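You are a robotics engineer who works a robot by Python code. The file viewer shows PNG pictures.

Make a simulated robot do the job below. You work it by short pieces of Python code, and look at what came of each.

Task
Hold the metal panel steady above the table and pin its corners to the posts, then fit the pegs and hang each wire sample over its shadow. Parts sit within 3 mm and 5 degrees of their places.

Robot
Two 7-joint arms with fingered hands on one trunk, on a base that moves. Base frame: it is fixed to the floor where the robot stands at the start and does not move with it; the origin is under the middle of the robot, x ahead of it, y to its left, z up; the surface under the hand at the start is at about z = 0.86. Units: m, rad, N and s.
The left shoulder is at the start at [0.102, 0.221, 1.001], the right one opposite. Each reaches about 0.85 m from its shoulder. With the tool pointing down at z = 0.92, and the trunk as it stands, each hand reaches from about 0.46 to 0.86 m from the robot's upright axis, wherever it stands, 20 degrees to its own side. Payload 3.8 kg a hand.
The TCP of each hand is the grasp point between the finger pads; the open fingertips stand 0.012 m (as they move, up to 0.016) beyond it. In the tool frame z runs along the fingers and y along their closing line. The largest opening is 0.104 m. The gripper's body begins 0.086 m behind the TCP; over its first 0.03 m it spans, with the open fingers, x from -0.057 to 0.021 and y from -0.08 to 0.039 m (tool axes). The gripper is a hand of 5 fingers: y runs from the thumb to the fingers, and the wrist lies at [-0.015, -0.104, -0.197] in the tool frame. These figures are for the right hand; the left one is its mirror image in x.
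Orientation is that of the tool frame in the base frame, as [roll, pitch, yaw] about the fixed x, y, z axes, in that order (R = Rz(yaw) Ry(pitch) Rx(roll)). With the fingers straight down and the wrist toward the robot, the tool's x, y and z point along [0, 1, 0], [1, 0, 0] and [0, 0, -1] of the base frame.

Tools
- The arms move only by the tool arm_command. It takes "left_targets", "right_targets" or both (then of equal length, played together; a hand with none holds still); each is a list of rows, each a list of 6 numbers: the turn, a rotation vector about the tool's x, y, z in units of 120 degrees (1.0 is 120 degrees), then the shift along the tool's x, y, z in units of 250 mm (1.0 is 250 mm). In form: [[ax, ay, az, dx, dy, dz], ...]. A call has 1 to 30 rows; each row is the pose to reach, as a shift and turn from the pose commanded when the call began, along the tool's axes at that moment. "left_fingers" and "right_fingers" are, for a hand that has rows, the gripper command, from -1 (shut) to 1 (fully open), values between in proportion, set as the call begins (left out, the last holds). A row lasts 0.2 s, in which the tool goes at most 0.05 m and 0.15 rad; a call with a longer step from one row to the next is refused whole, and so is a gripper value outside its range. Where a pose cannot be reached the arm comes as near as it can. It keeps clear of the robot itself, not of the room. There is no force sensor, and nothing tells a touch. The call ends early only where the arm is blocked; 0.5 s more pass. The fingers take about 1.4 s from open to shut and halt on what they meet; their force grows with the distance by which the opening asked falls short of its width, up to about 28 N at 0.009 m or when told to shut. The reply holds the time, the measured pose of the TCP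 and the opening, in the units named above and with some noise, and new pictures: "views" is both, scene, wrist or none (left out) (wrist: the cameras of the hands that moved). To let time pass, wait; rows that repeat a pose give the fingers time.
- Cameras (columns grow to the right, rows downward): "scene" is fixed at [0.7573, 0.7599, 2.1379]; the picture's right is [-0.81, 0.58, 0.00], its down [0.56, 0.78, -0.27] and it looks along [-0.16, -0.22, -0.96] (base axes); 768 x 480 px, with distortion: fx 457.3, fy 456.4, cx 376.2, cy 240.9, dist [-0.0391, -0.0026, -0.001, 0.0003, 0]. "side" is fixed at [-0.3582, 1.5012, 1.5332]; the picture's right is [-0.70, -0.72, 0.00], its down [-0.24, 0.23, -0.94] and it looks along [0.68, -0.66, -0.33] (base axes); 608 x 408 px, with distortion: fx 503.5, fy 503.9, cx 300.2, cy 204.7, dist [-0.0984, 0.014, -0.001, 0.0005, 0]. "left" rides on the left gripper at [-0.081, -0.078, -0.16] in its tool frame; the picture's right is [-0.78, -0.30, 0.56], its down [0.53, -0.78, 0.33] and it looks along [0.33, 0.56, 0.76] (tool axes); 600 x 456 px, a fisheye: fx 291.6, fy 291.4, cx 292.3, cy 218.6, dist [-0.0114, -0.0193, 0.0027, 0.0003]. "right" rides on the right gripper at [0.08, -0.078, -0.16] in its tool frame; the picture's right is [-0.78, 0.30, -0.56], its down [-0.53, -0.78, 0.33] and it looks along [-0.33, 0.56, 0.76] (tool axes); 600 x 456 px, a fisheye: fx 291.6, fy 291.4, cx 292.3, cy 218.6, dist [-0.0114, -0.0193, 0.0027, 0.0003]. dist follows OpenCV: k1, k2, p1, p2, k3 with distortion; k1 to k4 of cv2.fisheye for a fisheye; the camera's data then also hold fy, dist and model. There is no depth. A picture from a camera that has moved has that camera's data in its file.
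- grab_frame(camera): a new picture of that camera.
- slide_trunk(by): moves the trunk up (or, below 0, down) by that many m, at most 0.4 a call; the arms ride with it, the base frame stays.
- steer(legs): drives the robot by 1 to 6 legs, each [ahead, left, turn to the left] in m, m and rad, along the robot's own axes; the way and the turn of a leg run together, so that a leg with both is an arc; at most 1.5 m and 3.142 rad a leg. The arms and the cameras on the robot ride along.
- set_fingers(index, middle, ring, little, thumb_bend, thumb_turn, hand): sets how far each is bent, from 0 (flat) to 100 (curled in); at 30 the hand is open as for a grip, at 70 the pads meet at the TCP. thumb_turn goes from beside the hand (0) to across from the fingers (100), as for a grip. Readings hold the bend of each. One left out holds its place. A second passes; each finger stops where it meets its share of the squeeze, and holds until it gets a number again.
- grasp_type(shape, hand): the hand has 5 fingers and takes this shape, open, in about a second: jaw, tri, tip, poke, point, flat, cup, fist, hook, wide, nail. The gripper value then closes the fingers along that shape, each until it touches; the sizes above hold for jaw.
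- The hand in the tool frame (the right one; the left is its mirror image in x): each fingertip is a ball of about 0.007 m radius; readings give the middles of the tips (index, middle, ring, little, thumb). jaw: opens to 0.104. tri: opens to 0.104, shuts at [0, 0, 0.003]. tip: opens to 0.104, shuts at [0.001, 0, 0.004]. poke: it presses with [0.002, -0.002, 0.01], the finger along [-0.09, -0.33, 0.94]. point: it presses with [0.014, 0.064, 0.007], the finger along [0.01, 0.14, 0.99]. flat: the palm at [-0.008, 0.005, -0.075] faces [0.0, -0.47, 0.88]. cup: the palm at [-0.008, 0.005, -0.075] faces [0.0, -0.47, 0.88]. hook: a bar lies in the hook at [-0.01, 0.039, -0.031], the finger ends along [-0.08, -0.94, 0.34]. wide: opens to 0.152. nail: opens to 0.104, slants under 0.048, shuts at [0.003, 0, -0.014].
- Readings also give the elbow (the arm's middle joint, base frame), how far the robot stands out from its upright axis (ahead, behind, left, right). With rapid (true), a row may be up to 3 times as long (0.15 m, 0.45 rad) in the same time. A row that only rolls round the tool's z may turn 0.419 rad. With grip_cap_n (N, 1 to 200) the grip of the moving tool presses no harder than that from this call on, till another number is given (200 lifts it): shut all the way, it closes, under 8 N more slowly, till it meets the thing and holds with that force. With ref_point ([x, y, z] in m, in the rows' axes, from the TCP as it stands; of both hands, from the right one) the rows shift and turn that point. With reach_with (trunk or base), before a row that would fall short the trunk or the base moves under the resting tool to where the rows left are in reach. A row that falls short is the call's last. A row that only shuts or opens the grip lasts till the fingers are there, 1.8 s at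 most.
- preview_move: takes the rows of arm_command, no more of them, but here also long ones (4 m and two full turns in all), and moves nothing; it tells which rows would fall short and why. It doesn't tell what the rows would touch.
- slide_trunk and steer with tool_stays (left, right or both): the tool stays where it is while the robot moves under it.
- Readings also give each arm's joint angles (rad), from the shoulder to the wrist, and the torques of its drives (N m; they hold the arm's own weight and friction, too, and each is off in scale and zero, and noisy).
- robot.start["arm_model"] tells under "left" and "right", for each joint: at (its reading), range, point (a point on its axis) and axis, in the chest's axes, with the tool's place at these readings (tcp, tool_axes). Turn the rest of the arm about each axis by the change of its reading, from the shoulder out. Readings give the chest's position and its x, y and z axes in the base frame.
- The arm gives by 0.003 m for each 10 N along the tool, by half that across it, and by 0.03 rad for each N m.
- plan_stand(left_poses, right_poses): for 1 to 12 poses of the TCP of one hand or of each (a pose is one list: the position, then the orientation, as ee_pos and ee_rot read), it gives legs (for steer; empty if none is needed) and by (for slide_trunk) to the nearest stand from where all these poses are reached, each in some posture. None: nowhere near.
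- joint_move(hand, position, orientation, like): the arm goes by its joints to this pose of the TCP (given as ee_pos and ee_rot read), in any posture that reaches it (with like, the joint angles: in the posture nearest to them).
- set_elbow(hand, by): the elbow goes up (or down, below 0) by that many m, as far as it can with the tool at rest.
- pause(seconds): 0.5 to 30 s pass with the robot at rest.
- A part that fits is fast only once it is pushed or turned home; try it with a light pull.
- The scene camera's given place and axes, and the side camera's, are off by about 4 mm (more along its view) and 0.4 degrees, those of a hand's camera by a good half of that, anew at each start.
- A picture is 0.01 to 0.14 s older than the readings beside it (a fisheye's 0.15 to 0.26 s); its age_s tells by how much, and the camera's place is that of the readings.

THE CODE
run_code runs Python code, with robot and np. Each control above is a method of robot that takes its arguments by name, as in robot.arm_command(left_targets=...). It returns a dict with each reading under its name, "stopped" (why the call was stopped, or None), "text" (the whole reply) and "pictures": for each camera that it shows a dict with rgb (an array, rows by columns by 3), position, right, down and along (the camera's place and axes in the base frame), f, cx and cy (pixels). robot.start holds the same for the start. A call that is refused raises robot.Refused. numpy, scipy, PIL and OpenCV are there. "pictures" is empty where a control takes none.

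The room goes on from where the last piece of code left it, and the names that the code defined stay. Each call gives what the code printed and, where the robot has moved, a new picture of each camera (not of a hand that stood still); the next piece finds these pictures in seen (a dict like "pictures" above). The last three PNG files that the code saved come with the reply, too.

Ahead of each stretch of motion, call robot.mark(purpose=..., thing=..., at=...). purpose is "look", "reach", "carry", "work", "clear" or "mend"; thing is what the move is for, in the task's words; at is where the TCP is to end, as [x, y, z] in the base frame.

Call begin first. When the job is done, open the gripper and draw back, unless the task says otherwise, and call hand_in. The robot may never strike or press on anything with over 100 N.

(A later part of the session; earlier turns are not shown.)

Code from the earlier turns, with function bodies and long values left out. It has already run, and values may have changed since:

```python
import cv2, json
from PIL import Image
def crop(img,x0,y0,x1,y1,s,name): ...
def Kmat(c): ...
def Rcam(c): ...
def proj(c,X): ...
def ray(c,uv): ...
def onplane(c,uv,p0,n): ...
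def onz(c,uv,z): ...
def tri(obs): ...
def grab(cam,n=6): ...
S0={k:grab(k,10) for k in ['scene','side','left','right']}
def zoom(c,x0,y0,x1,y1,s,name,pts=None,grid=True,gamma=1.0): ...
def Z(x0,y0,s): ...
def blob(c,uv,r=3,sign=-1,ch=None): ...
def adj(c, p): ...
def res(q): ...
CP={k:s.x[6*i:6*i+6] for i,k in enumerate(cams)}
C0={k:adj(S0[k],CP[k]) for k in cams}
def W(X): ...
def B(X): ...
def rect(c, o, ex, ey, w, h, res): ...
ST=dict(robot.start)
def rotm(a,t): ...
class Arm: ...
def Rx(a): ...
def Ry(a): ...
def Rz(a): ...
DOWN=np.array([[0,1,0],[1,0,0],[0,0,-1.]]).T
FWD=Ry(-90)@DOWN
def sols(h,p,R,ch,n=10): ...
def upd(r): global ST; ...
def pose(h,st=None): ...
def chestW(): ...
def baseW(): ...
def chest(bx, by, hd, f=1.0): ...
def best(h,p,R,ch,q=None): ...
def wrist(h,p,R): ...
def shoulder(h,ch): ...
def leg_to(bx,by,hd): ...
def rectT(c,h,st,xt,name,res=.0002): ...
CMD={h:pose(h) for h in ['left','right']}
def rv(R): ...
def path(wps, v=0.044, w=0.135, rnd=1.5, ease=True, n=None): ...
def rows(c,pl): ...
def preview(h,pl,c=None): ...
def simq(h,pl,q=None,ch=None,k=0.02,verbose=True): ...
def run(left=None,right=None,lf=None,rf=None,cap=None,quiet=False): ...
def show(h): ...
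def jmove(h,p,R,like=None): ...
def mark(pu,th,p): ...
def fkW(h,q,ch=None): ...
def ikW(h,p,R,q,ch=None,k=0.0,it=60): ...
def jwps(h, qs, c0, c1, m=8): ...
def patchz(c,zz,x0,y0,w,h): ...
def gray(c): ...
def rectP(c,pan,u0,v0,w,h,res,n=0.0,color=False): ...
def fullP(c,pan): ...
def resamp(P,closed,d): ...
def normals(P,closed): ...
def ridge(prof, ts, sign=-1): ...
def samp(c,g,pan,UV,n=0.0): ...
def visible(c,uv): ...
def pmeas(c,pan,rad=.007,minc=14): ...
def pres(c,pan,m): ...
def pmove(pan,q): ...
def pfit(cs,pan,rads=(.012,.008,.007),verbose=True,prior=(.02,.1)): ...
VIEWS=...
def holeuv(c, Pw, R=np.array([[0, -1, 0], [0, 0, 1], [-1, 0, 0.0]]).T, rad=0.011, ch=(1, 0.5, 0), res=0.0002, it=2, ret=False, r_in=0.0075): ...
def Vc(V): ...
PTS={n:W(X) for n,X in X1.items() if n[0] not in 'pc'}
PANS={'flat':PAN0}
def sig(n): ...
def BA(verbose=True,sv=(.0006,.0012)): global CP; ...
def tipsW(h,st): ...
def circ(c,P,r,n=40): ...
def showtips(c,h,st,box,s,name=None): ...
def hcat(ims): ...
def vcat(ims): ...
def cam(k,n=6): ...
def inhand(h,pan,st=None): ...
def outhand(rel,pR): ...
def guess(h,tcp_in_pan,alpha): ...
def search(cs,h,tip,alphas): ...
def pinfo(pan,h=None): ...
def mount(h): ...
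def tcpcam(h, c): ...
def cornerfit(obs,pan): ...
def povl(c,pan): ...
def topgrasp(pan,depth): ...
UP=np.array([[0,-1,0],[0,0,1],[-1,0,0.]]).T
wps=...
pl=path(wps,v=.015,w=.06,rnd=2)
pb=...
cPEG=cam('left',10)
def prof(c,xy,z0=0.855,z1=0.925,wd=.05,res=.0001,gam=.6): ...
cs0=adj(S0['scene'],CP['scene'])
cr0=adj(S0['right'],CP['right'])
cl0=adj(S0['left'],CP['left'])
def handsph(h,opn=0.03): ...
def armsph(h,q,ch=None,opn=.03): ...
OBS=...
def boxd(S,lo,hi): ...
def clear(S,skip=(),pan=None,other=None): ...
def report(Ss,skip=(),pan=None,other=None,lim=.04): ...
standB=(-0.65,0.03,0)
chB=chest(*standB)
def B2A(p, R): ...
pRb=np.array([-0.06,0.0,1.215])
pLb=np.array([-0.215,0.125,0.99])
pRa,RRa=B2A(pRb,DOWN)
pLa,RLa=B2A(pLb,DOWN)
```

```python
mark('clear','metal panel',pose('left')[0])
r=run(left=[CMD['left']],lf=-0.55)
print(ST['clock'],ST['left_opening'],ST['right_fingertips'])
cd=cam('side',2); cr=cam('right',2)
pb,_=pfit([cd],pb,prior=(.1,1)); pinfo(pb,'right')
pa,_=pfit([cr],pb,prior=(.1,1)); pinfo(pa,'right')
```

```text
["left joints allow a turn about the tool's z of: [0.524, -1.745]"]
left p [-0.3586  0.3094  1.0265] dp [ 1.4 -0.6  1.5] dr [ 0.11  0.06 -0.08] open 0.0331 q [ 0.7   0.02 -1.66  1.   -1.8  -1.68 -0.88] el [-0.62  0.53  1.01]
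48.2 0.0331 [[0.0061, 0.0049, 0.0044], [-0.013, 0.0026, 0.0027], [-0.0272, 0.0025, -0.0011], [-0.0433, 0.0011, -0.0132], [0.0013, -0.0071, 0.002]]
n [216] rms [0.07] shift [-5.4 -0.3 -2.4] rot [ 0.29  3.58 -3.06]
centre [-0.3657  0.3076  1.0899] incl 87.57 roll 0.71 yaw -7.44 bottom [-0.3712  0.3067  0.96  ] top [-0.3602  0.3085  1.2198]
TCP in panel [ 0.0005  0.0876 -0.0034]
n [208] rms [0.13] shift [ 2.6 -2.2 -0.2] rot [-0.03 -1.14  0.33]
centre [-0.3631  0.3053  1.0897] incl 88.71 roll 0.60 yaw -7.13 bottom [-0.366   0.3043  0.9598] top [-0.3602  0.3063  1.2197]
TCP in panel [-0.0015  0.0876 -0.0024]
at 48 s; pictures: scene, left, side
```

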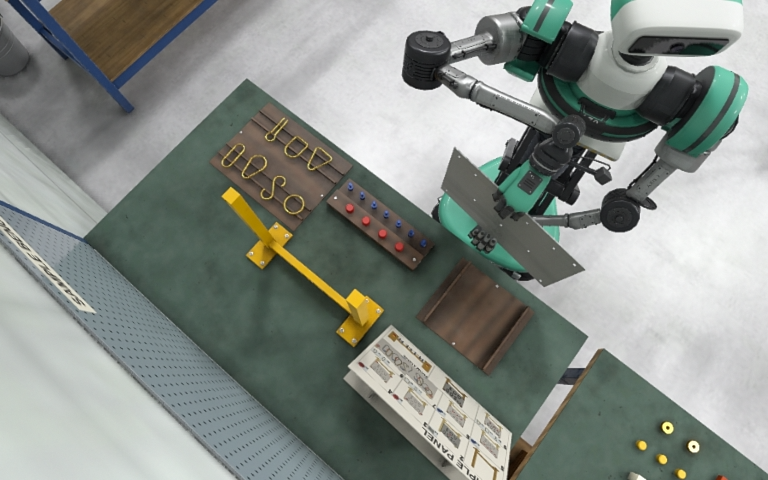

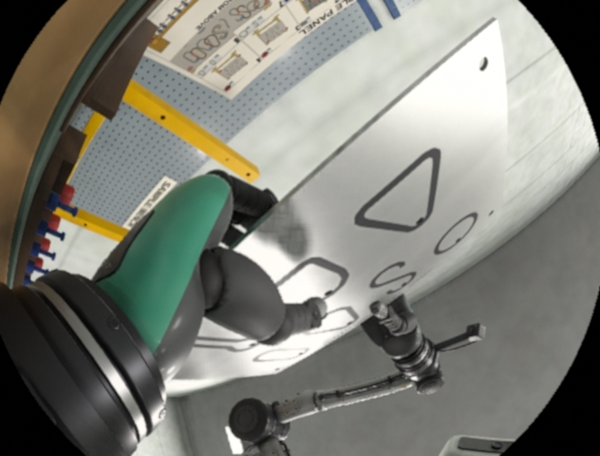

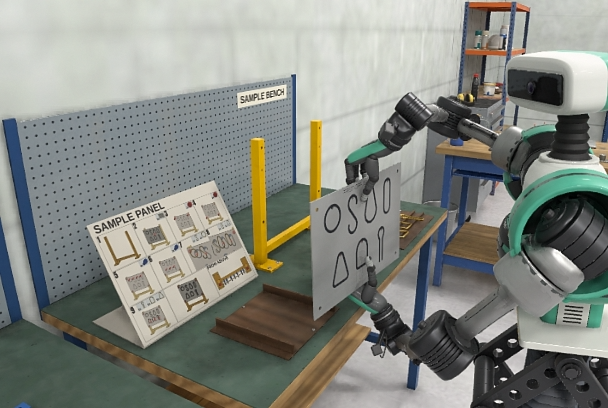

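```python
relR=inhand('right',pa)
Rhold=Rz(7)@DOWN
pRb=np.array([-0.06,0.0,1.205]); pRa,RRa=B2A(pRb,Rhold)
pr,Rr=CMD['right']; pl0,Rl0=CMD['left']
plR=path([CMD['right'],(pr+[0,0,.062],Rr,.015),(pr+[0.04,0.01,.066],Rz(2)@Rr,.02),(pRa,RRa,.022)],w=.06,rnd=2)
pLo=pl0+[-0.05,0.03,-0.03]
plL=path([CMD['left'],(pl0+[0,0,-.028],Rl0,.007),(pl0+[0,0,-.029],Rl0,.0005),(pLo,Rl0,.012)],rnd=2,n=len(plR))
print(len(plR)); oR=simq('right',plR,verbose=False); oL=simq('left',plL,verbose=False); print(np.round(oR[-1],2),np.round(oL[-1],2))
pans=[outhand(relR,x) for x in plR]
for i in range(len(plR)): print(i,{k:round(v*1e3) for k,v in clear(armsph('left',oL[i,:7],opn=.033),pan=pans[i]).items() if v<.025})
preview('right',plR); preview('left',plL)
SR=armsph('right',oR[-1,:7],opn=0)
pLb=np.array([-0.215,0.125,0.975]); pLa,RLa=B2A(pLb,DOWN)
for seed in ([0.5,0.55,-0.75,2.1,0.25,-1.5,0.9],[0.9,0.7,-1.1,2.15,0.5,-1.45,1.1]):
    q1,e,er=ikW('left',pLa,RLa,seed); print(np.round(q1,2),e)
    qs=[oL[-1,:7]*(1-s)+q1*s for s in np.linspace(0,1,21)]
    report([armsph('left',q) for q in qs],pan=pans[-1],other=SR,lim=.06)
    print(np.round([fkW('left',q)[0] for q in qs[::4]],2).tolist())
```

```text
15
[ 1.94  0.41 -1.56  1.38 -1.8   1.34 -2.26  0.    0.   -0.44  0.04  1.33
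  0.67] [ 0.53  0.14 -1.54  1.11 -2.   -1.69 -0.87  0.    0.   -0.67  0.56  0.98
  0.32]
0 {'panel': 13}
1 {'panel': 12}
2 {'panel': 12}
3 {'panel': 11}
4 {'panel': 17}
5 {'panel': 18}
6 {'table': 24, 'panel': 19}
7 {'table': 24}
8 {}
9 {}
10 {}
11 {}
12 {}
13 {}
14 {}
every row is in reach
right fingertips at the last pose, as now bent (base frame): [[0.457, 0.778, 1.201], [0.466, 0.761, 1.202], [0.474, 0.749, 1.206], [0.481, 0.735, 1.218], [0.449, 0.767, 1.203]]
every row is in reach
left fingertips at the last pose, as now bent (base frame): [[0.283, 0.692, 0.998], [0.287, 0.676, 0.998], [0.292, 0.659, 0.994], [0.297, 0.646, 0.982], [0.236, 0.673, 0.999]]
[ 0.56  0.56 -0.72  2.2   0.31 -1.7   0.88] 1.536812054214479e-10
clear: {'holder': (20, 14), 'table': (35, 5), 'panel': (47, 12)}
[[-0.41, 0.34, 1.0], [-0.35, 0.46, 0.99], [-0.33, 0.54, 0.95], [-0.33, 0.56, 0.92], [-0.34, 0.53, 0.93], [-0.37, 0.47, 0.98]]
[ 0.89  0.77 -1.07  2.2   0.52 -1.58  1.16] 4.431872093901497e-08
clear: {'panel': (16, 12), 'holder': (22, 5), 'table': (32, 4)}
[[-0.41, 0.34, 1.0], [-0.33, 0.46, 0.99], [-0.3, 0.55, 0.96], [-0.3, 0.57, 0.93], [-0.32, 0.53, 0.94], [-0.37, 0.47, 0.98]]
at 48 s; pictures: scene, side
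```

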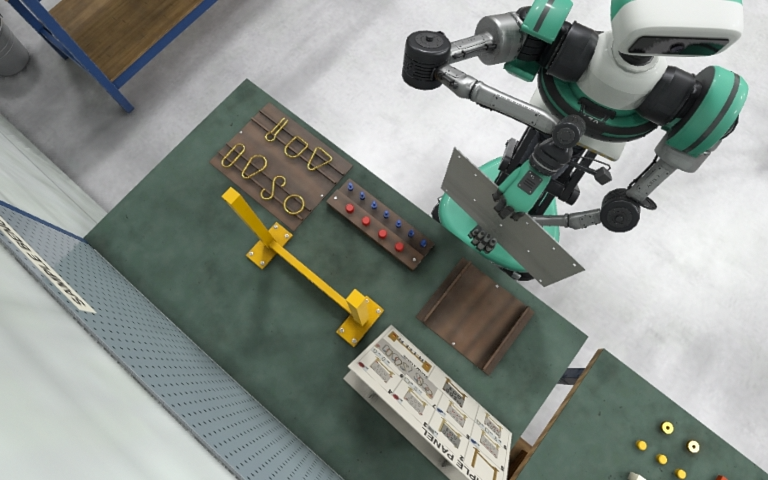

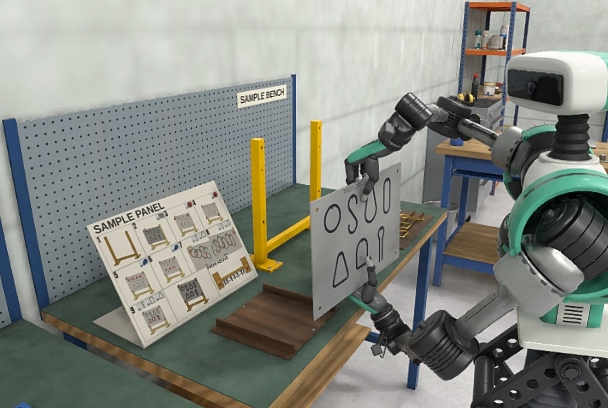

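```python
pLb=np.array([-0.215,0.125,1.0]); pLa,RLa=B2A(pLb,DOWN)
q1,e,er=ikW('left',pLa,RLa,[0.5,0.55,-0.75,2.1,0.25,-1.5,0.9])
pLo=pl0+[-0.07,0.04,-0.01]
qo,e,er=ikW('left',pLo,Rl0,oL[-1,:7])
w2=jwps('left',[qo,q1],(pLo,Rl0),(pLa,RLa))
w2=[(p+np.array([-.02,-.03,.045])*np.sin(np.pi*i/8),R) for i,(p,R) in enumerate(w2)]
plL=path([CMD['left'],(pl0+[0,0,-.028],Rl0,.007),(pl0+[0,0,-.029],Rl0,.0005),(pLo,Rl0,.02)]+w2[1:],rnd=2)
print(len(plL)); oL=simq('left',plL); preview('left',plL)
pn=[pans[min(i,len(pans)-1)] for i in range(len(plL))]
report([armsph('left',o[:7],opn=.033) for o in oL],pan=pn,other=[armsph('right',oR[min(i,len(oR)-1),:7]) for i in range(len(plL))],lim=.06)
report([armsph('left',o[:7],opn=.033) for o in oL[10:]],pan=pn[10:],lim=.06)
```

```text
37
[ 0.69  0.01 -1.64  0.98 -1.81 -1.68 -0.87] err 0.000 0.00 elbow [-0.62  0.53  1.01] m 0.33
[ 0.62 -0.06 -1.58  0.82 -1.89 -1.7  -0.77] err 0.000 0.00 elbow [-0.64  0.5   1.  ] m 0.31
[ 0.51  0.26 -1.49  1.38 -1.9  -1.66 -0.87] err 0.000 0.00 elbow [-0.68  0.59  0.99] m 0.34
[ 0.38  0.25 -1.13  1.68 -1.5  -1.59 -0.57] err 0.000 0.00 elbow [-0.7   0.59  0.98] m 0.42
[ 0.25  0.12 -0.8   1.9  -1.14 -1.55 -0.33] err 0.000 0.00 elbow [-0.72  0.55  0.96] m 0.46
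[ 0.19 -0.1  -0.5   2.07 -0.74 -1.58 -0.13] err 0.000 0.00 elbow [-0.73  0.49  0.96] m 0.31
[ 0.2  -0.25 -0.28  2.22 -0.35 -1.77  0.06] err 0.000 0.00 elbow [-0.72  0.46  0.97] m 0.15
every row is in reach
left fingertips at the last pose, as now bent (base frame): [[0.287, 0.821, 0.996], [0.28, 0.836, 0.996], [0.273, 0.851, 1.0], [0.268, 0.865, 1.012], [0.24, 0.804, 0.997]]
clear: {'panel': (11, 3), 'table': (24, 5), 'holder': (31, 5)}
clear: {}
at 48 s; pictures: scene, side
```

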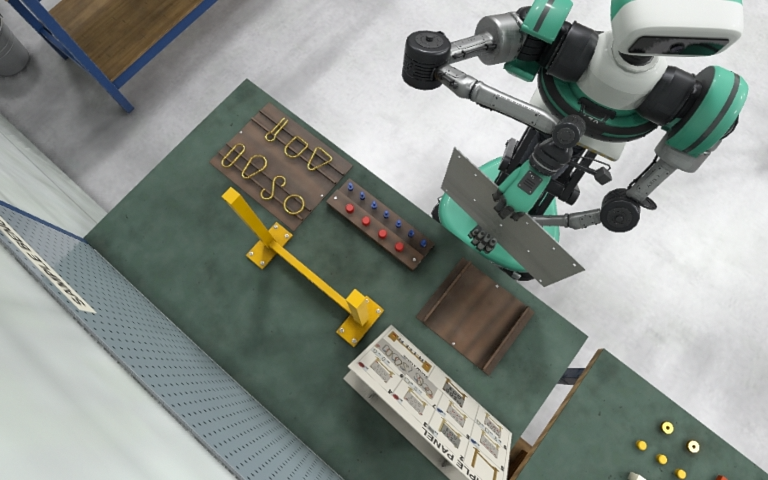

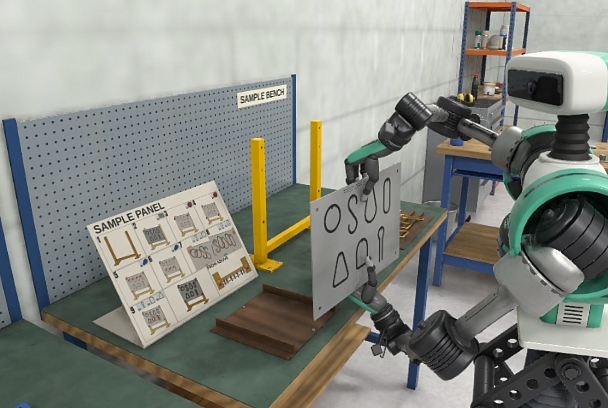

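```python
mark('carry','metal panel',pRa)
r=run(left=plL,right=plR)
cd=cam('side',2); cr=cam('right',2); cl=cam('left',2)
g=outhand(relR,pose('right'))
pb,_=pfit([cd],g,prior=(.1,1)); pinfo(pb,'right')
pa,_=pfit([cr],pb,prior=(.1,1)); pinfo(pa,'right')
```

```text
["left joints allow a turn about the tool's z of: [1.222, -1.745]", "right joints allow a turn about the tool's z of: [1.396, -0.524]"]
["left joints allow a turn about the tool's z of: [4.014, -0.698]", "right joints allow a turn about the tool's z of: [1.396, -0.524]"]
left p [-0.3692  0.468   1.0001] dp [ 1.7 -1.9  0.1] dr [-0.09 -0.17 -0.1 ] open 0.0331 q [ 0.34  0.14 -0.43  2.22 -0.02 -1.84  0.44] el [-0.69  0.57  0.98]
right p [-0.1981  0.3738  1.2033] dp [-1.8 -0.3 -1.7] dr [0.15 0.08 0.06] open 0.0001 q [ 1.88  0.42 -1.47  1.4  -1.87  1.39 -2.26] el [-0.44  0.04  1.32]
n [127] rms [0.11] shift [-1.4  4.3  0. ] rot [1.62 0.18 0.72]
centre [-0.2038  0.3751  1.1158] incl 88.33 roll -1.16 yaw 11.24 bottom [-0.2076  0.377   0.9859] top [-0.2     0.3732  1.2457]
TCP in panel [ 0.0006  0.0876 -0.0031]
n [213] rms [0.14] shift [ 0.6 -1.5 -0.9] rot [ 0.41 -0.13  0.12]
centre [-0.2033  0.3736  1.1149] incl 88.45 roll -1.53 yaw 11.36 bottom [-0.2068  0.3765  0.985 ] top [-0.1998  0.3708  1.2449]
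TCP in panel [-0.0016  0.0884 -0.0031]
at 56 s; pictures: scene, right, left, side
```

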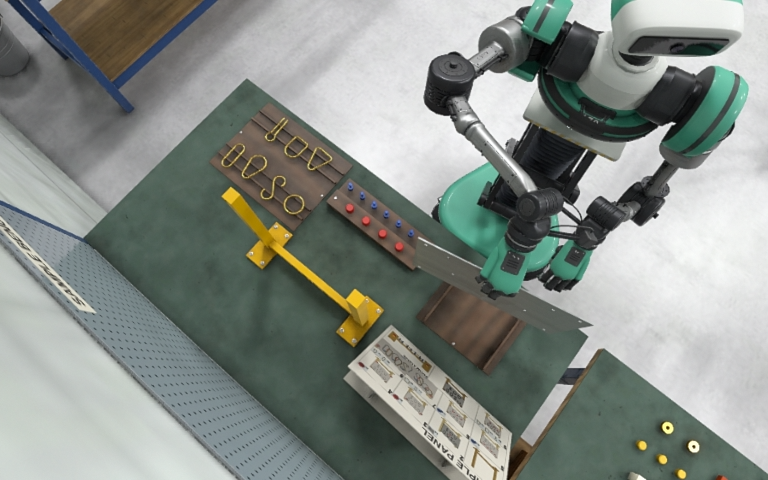

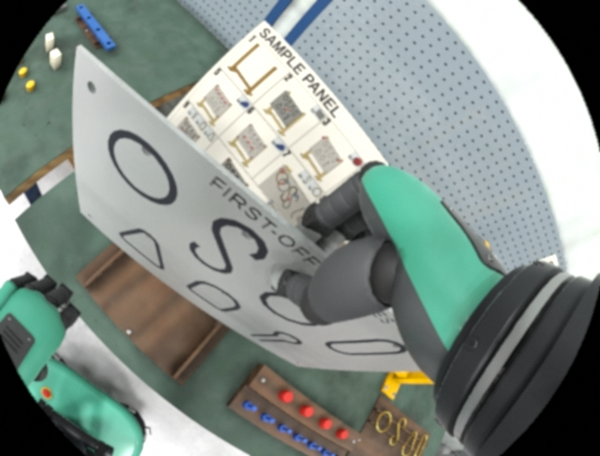

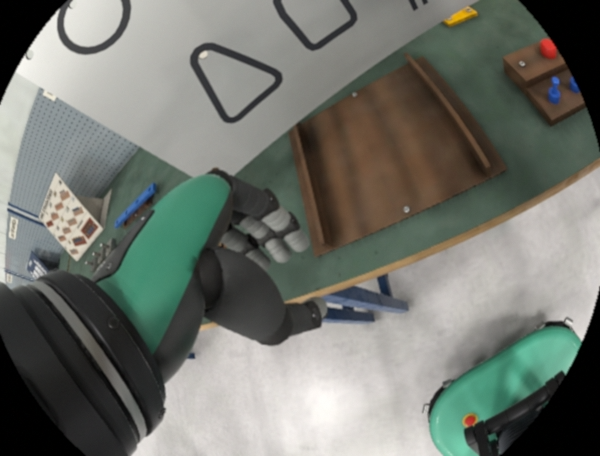

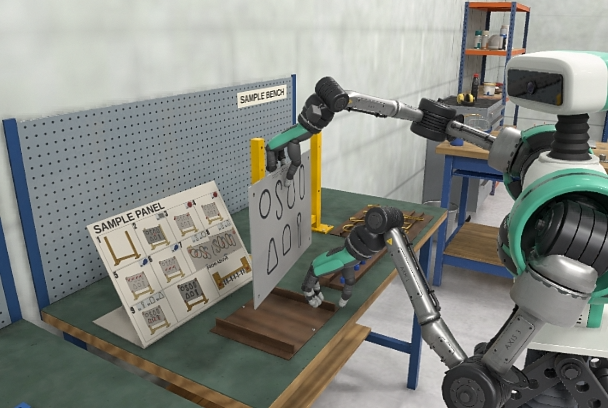

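```python
relR=inhand('right',pb)
mark('carry','metal panel',pRb)
r=upd(robot.steer(legs=[leg_to(*standB)])); CMD={h:pose(h) for h in CMD}
print(baseW(),ST['stands out']); show('left'); show('right')
cd=cam('side',3); cr=cam('right',3); cl=cam('left',3)
g=outhand(relR,pose('right'))
pb,_=pfit([cd],g,prior=(.1,1)); pinfo(pb,'right')
pa,_=pfit([cr],pb,prior=(.1,1)); pinfo(pa,'right')
pl_,_=pfit([cl],pb,prior=(.1,1)); pinfo(pl_,'right')
```

```text
(np.float64(-0.6481130029457624), np.float64(0.02611636099144671), np.float64(0.44289560439824704)) [0.636, 0.365, 0.363, 0.381]
left p [-0.2114  0.1212  0.9995] dp [0. 0. 0.] dr [0. 0. 0.] open 0.0331 q [ 0.34  0.14 -0.43  2.22 -0.02 -1.84  0.44] el [-0.51  0.27  0.98]
right p [-0.058  -0.0014  1.2037] dp [0. 0. 0.] dr [0. 0. 0.] open 0.0001 q [ 1.88  0.42 -1.47  1.4  -1.87  1.39 -2.26] el [-0.35 -0.29  1.32]
n [143] rms [0.11] shift [ 0.4 -0.8 -0.5] rot [-0.83 -0.72 -0.34]
centre [-6.3100e-02 -1.0000e-04  1.1157e+00] incl 89.18 roll -0.19 yaw 1.05 bottom [-6.490e-02  3.000e-04  9.857e-01] top [-6.1200e-02 -5.0000e-04  1.2457e+00]
TCP in panel [ 0.001   0.0881 -0.0038]
n [207] rms [0.13] shift [ 0.3 -4.1 -0.3] rot [ 0.13 -0.17  0.13]
centre [-0.0628 -0.0043  1.1154] incl 89.35 roll -0.32 yaw 1.19 bottom [-0.0642 -0.0036  0.9854] top [-0.0613 -0.005   1.2454]
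TCP in panel [-0.0033  0.0883 -0.0038]
n [82] rms [0.09] shift [ 0.5 -3.2 -1.3] rot [ 0.25 -0.24  0.13]
centre [-0.0626 -0.0033  1.1145] incl 89.42 roll -0.44 yaw 1.18 bottom [-0.0639 -0.0024  0.9845] top [-0.0613 -0.0043  1.2445]
TCP in panel [-0.0026  0.0893 -0.0037]
at 59 s; pictures: scene, right, left, side
```

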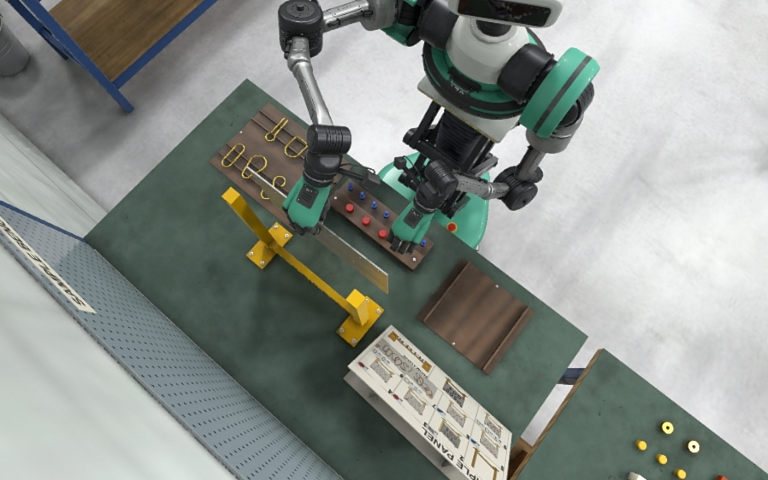

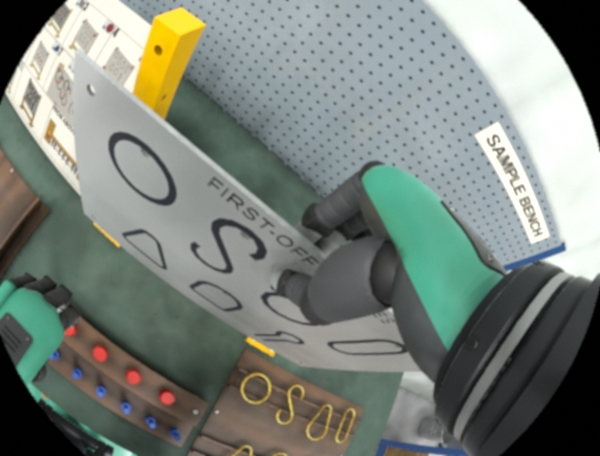

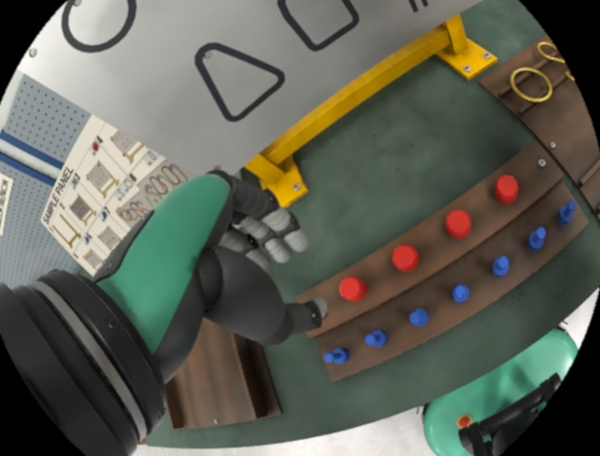

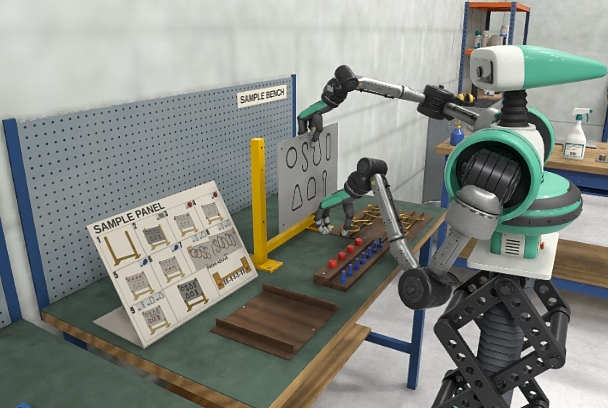

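```python
cd=cam('side',6); cr=cam('right',8); cl=cam('left',8); STB=dict(ST)
S4={'side':cd,'right':cr,'left':cl}
def patch(c,P,R=UP,rad=.016,res=.00008):
    return np.clip(rectP(c,(np.array(P,float),R),-rad,rad,2*rad,2*rad,res,color=True),0,255).astype(np.uint8)
def grid(im,rad=.016,res=.00008):
    im=np.ascontiguousarray(im); n=im.shape[0]
    for t in np.arange(-.015,.0151,.005):
        X=int((t+rad)/res); cv2.line(im,(X,0),(X,10),(255,0,255),1); cv2.line(im,(0,X),(10,X),(255,0,255),1)
    cv2.drawMarker(im,(n//2,n//2),(0,255,255),0,10,1); return im
ims=[grid(patch(cr,PTS['hLT'])),grid(patch(cr,pa[0]+pa[1]@[-.17,.11,0],pa[1])),grid(patch(cl,pl_[0]+pl_[1]@[-.17,-.11,0],pl_[1])),grid(patch(cl,pl_[0]+pl_[1]@[-.09,-.018,0],pl_[1]))]
ims2=[grid(patch(cPEG,PTS['hLT'])),grid(patch(cr,PTS['hLT']-[0,0,.063])),grid(patch(cr,pa[0]+pa[1]@[-.117,.098,0],pa[1])),grid(patch(cl,pl_[0]+pl_[1]@[-.17,.11,0],pl_[1]))]
Image.fromarray(vcat([hcat(ims),hcat(ims2)])).save('a.png')
zoom(cr,60,0,230,140,7,'b.png',proj(cr,B([PTS['hLT']]+[[x,.168+dy,1.245] for x in (0.0017,.0317) for dy in (-.015,.015)])))
pts=[PTS[n] for n in PTS if n[0] in 'rbTBRL']
zoom(cl,230,0,600,400,3.3,'c.png',proj(cl,B(pts)))
```

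```text
at 59 s; pictures: a.png, b.png, c.png
```

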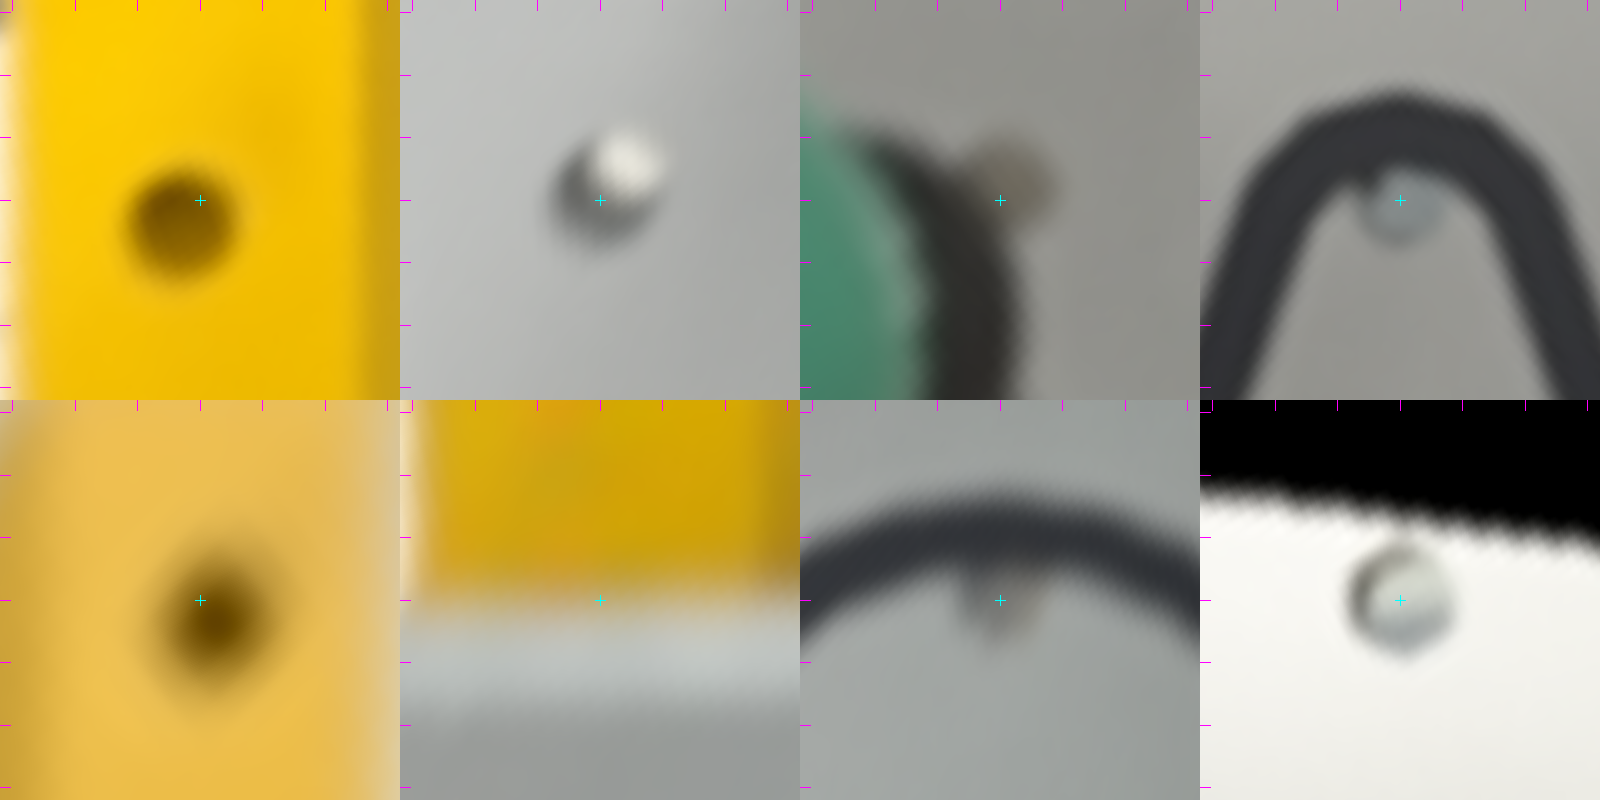

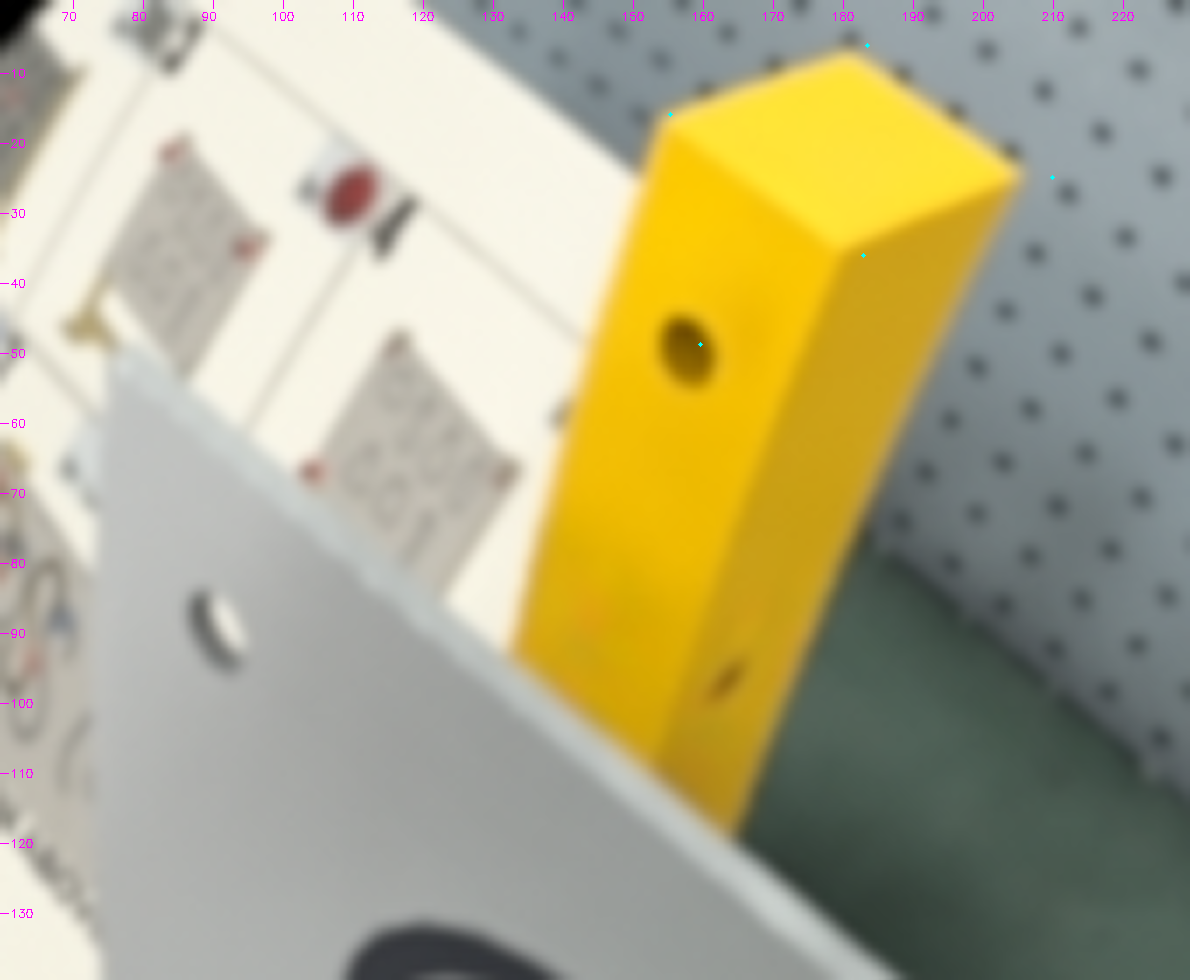

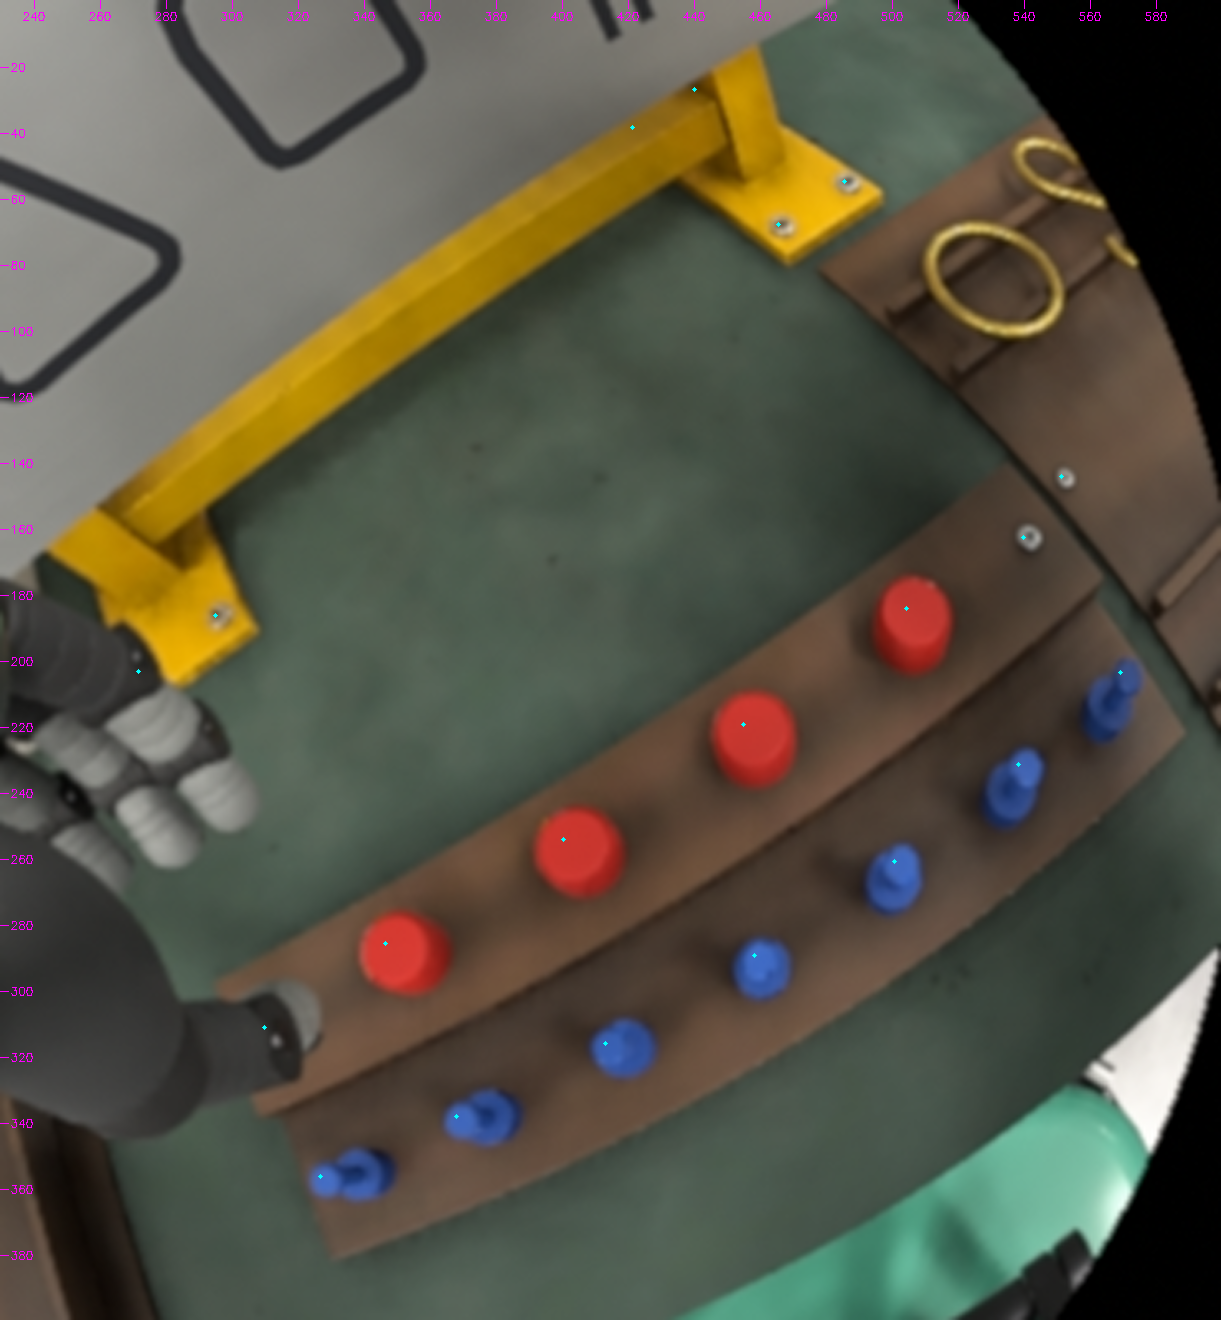

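```python
# frame model, own coordinates: x=0 post front, y=0 middle, z=0 at the upper holes
FD=dict(w=.028,d=.028,top=.0225,fx0=-.044,fx1=.083,fw=.0325,fz=-.3515,bx0=.004,bx1=.024,bz0=-.326,bz1=-.297,ho=0.0)
FK_=list(FD); FP=np.array([0.0008,-0.0018,1.2224,np.radians(-0.15)])
def F2W(P,fp=None):
    fp=FP if fp is None else fp; return np.array(P)@rotm([0,0,1],fp[3]).T+fp[:3]
def fedges(D):
    E=[]  # (a,b,n1,n2)
    def box(lo,hi,skip_bottom=True,zmin=None,only=None):
        for ax in range(3):
            o=[i for i in range(3) if i!=ax]
            for s0 in (0,1):
                for s1 in (0,1):
                    a=np.array(lo,float); b=np.array(lo,float); b[ax]=hi[ax]
                    for i,s in zip(o,(s0,s1)): a[i]=b[i]=(lo,hi)[s][i]
                    n1=np.zeros(3);n2=np.zeros(3);n1[o[0]]=2*s0-1;n2[o[1]]=2*s1-1
                    if skip_bottom and (n1[2]<0 or n2[2]<0): continue
                    if only is not None and ax not in only: continue
                    E.append((a,b,n1,n2))
    for y in (.17,-.17):
        box([0,y-D['w']/2,D['fz']+.008],[D['d'],y+D['w']/2,D['top']])
        box([D['fx0'],y-D['fw'],D['fz']-.008],[D['fx1'],y+D['fw'],D['fz']],only=(0,1))
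    box([D['bx0'],-.15,D['bz0']],[D['bx1'],.15,D['bz1']],False,only=(1,))
    return E
def rayblocked(o,P,boxes):
    d=P-o; bl=np.zeros(len(P),bool)
    for (T,Rb,lo,hi) in boxes:
        oo=(o-T)@Rb; dd=d@Rb; dd=np.where(np.abs(dd)<1e-9,1e-9,dd)
        t0=(np.array(lo)-oo)/dd; t1=(np.array(hi)-oo)/dd
        tn=np.minimum(t0,t1).max(1); tf=np.maximum(t0,t1).min(1)
        bl|=(tn<tf)&(tn<1-.0008/np.linalg.norm(d,axis=1))&(tf>0)
    return bl
def yellow(col): return (col[...,0]>col[...,2]*1.55+12)&(col[...,1]>col[...,2]*1.3)&(col[...,0]>95)&(col[...,1]>.55*col[...,0])
def fmeas(c,pan=None,rad=3.0,step=.012):
    o=W(c['position']); img=(c['rgbf'] if 'rgbf' in c else c['rgb']).astype(np.float32); out=[]
    Rf=rotm([0,0,1],FP[3]); D=FD; e=.0006
    boxes=[(FP[:3],Rf,[e,y-D['w']/2+e,D['fz']],[D['d']-e,y+D['w']/2-e,D['top']-e]) for y in(.17,-.17)]+[(FP[:3],Rf,[D['bx0']+e,-.16,D['bz0']+e],[D['bx1']-e,.16,D['bz1']-e])]
    if pan is not None: boxes.append((pan[0],pan[1],[-.193,-.133,-.003],[.193,.133,0]))
    ts=np.linspace(-rad,rad,25)
    for k,(a,b,n1,n2) in enumerate(fedges(FD)):
        L=np.linalg.norm(b-a); m=max(3,int(L/step)); s=(np.arange(m)+.5)/m if L>.05 else np.array([.3,.5,.7])
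        P=F2W(a+(b-a)*s[:,None]); v=(o-P); v/=np.linalg.norm(v,axis=1)[:,None]; f1=v@(Rf@n1); f2=v@(Rf@n2)
        ok=(np.maximum(f1,f2)>.15)&~rayblocked(o,P,boxes)&~((np.minimum(f1,f2)>0)&(np.minimum(f1,f2)<.15))
        if abs(b[2]-a[2])<1e-6 and abs(a[2]-FD['fz'])<1e-6: ok&=np.minimum(f1,f2)<0
        uv=proj(c,B(P)); ok&=visible(c,uv)
        T=proj(c,B(P+Rf@(b-a)/L*1e-3))-uv; T/=np.linalg.norm(T,axis=1)[:,None]; N=np.c_[-T[:,1],T[:,0]]
        for i in np.where(ok)[0]:
            g=uv[i]+ts[:,None,None]*N[i]+np.array([-1.5,-.5,.5,1.5])[None,:,None]*T[i]
            pr=cv2.remap(img,g[...,0].astype(np.float32),g[...,1].astype(np.float32),cv2.INTER_CUBIC).mean(1)
            A_,B_=pr[:3].mean(0),pr[-3:].mean(0); dv=B_-A_
            sil=min(f1[i],f2[i])<0; ya,yb=yellow(A_),yellow(B_)
            if np.linalg.norm(dv)<(60 if sil else 25) or (sil and ya==yb) or (not sil and not(ya and yb)): continue
            t=(pr-A_)@dv/(dv@dv)
            if t.min()<-.2 or t.max()>1.2: continue
            gr=np.clip(np.diff(t),0,None); gr=np.clip(gr-.25*gr.max(),0,None); off=(gr@(ts[1:]+ts[:-1])/2)/gr.sum()
            if abs(off)<rad-1.0: out.append((k,s[i],*(uv[i]+off*N[i])))
    return np.array(out).reshape(-1,4)
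def fres(c,m,fp=None,D=None,E=None):
    E=E or fedges(D or FD); k=m[:,0].astype(int); a=np.array([E[i][0] for i in k]); b=np.array([E[i][1] for i in k])
    P=a+(b-a)*m[:,1:2]; t=(b-a)/np.linalg.norm(b-a,axis=1)[:,None]
    uv=proj(c,B(F2W(P,fp))); T=proj(c,B(F2W(P+t*1e-3,fp)))-uv; T/=np.linalg.norm(T,axis=1)[:,None]
    return (m[:,2]-uv[:,0])*T[:,1]-(m[:,3]-uv[:,1])*T[:,0]
VIEWS+=[dict(cam='left',c=cPEG['raw'],ob={}),dict(cam='right',c=S4['right']['raw'],ob={},pan='hang'),dict(cam='left',c=S4['left']['raw'],ob={},pan='hang'),dict(cam='side',c=S4['side']['raw'],ob={},pan='hang')]
PANS['hang']=pl_
for i,pp_ in ((9,pa),(10,pl_),(11,pb)): VIEWS[i]['pm']=pfit([Vc(VIEWS[i])],pp_,rads=(.007,),verbose=False)[1][0]
uv,Pw,d,cc=holeuv(Vc(VIEWS[9]),PTS['hLT'],ret=True,it=3,rad=.009,r_in=.0065); VIEWS[9]['ob']['hLT']=tuple(uv); print(Pw,d)
for n in ('hLT','hLB'):
    uv,Pw,d,cc=holeuv(Vc(VIEWS[8]),PTS[n],ret=True,it=3); VIEWS[8]['ob'][n]=tuple(uv); print(Pw,d)
z=Z(230,0,3.3)
VIEWS[10]['ob'].update(L1=z(221,616),R2=z(783,226),R1=z(848,182),TSr=z(1029,538),BSl=z(1065,478),red3=z(395,949),red2=z(574,845),red1=z(753,729),red0=z(914,611),blue6=z(324,1181),blue5=z(461,1121),blue4=z(612,1047),blue3=z(759,960),blue2=z(901,864),blue1=z(1026,768),blue0=z(1128,677))
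ims=[]
for i in (9,10,2,6):
    V=VIEWS[i]; c=Vc(V); m=fmeas(c,PANS['hang'] if i>=9 else None,rad=4.5); ims.append(zoom(c,0,0,600,300,1.5,None,m[:,2:],grid=False)); print(i,len(m),np.std(fres(c,m)))
Image.fromarray(vcat([hcat(ims[:2]),hcat(ims[2:])])).save('a.png')
```

```text
[0.00169392 0.16975859 1.22076542] 0.0077291913832543855
[0.00169392 0.1668685  1.22072874] 0.0077291913832543855
[0.0016927  0.16682687 1.00108766] 0.007075576223812913
9 37 0.496666105619882
10 38 1.4743986904988637
2 186 1.0913355746513682
6 122 1.1861206164875664
at 59 s; pictures: a.png
```

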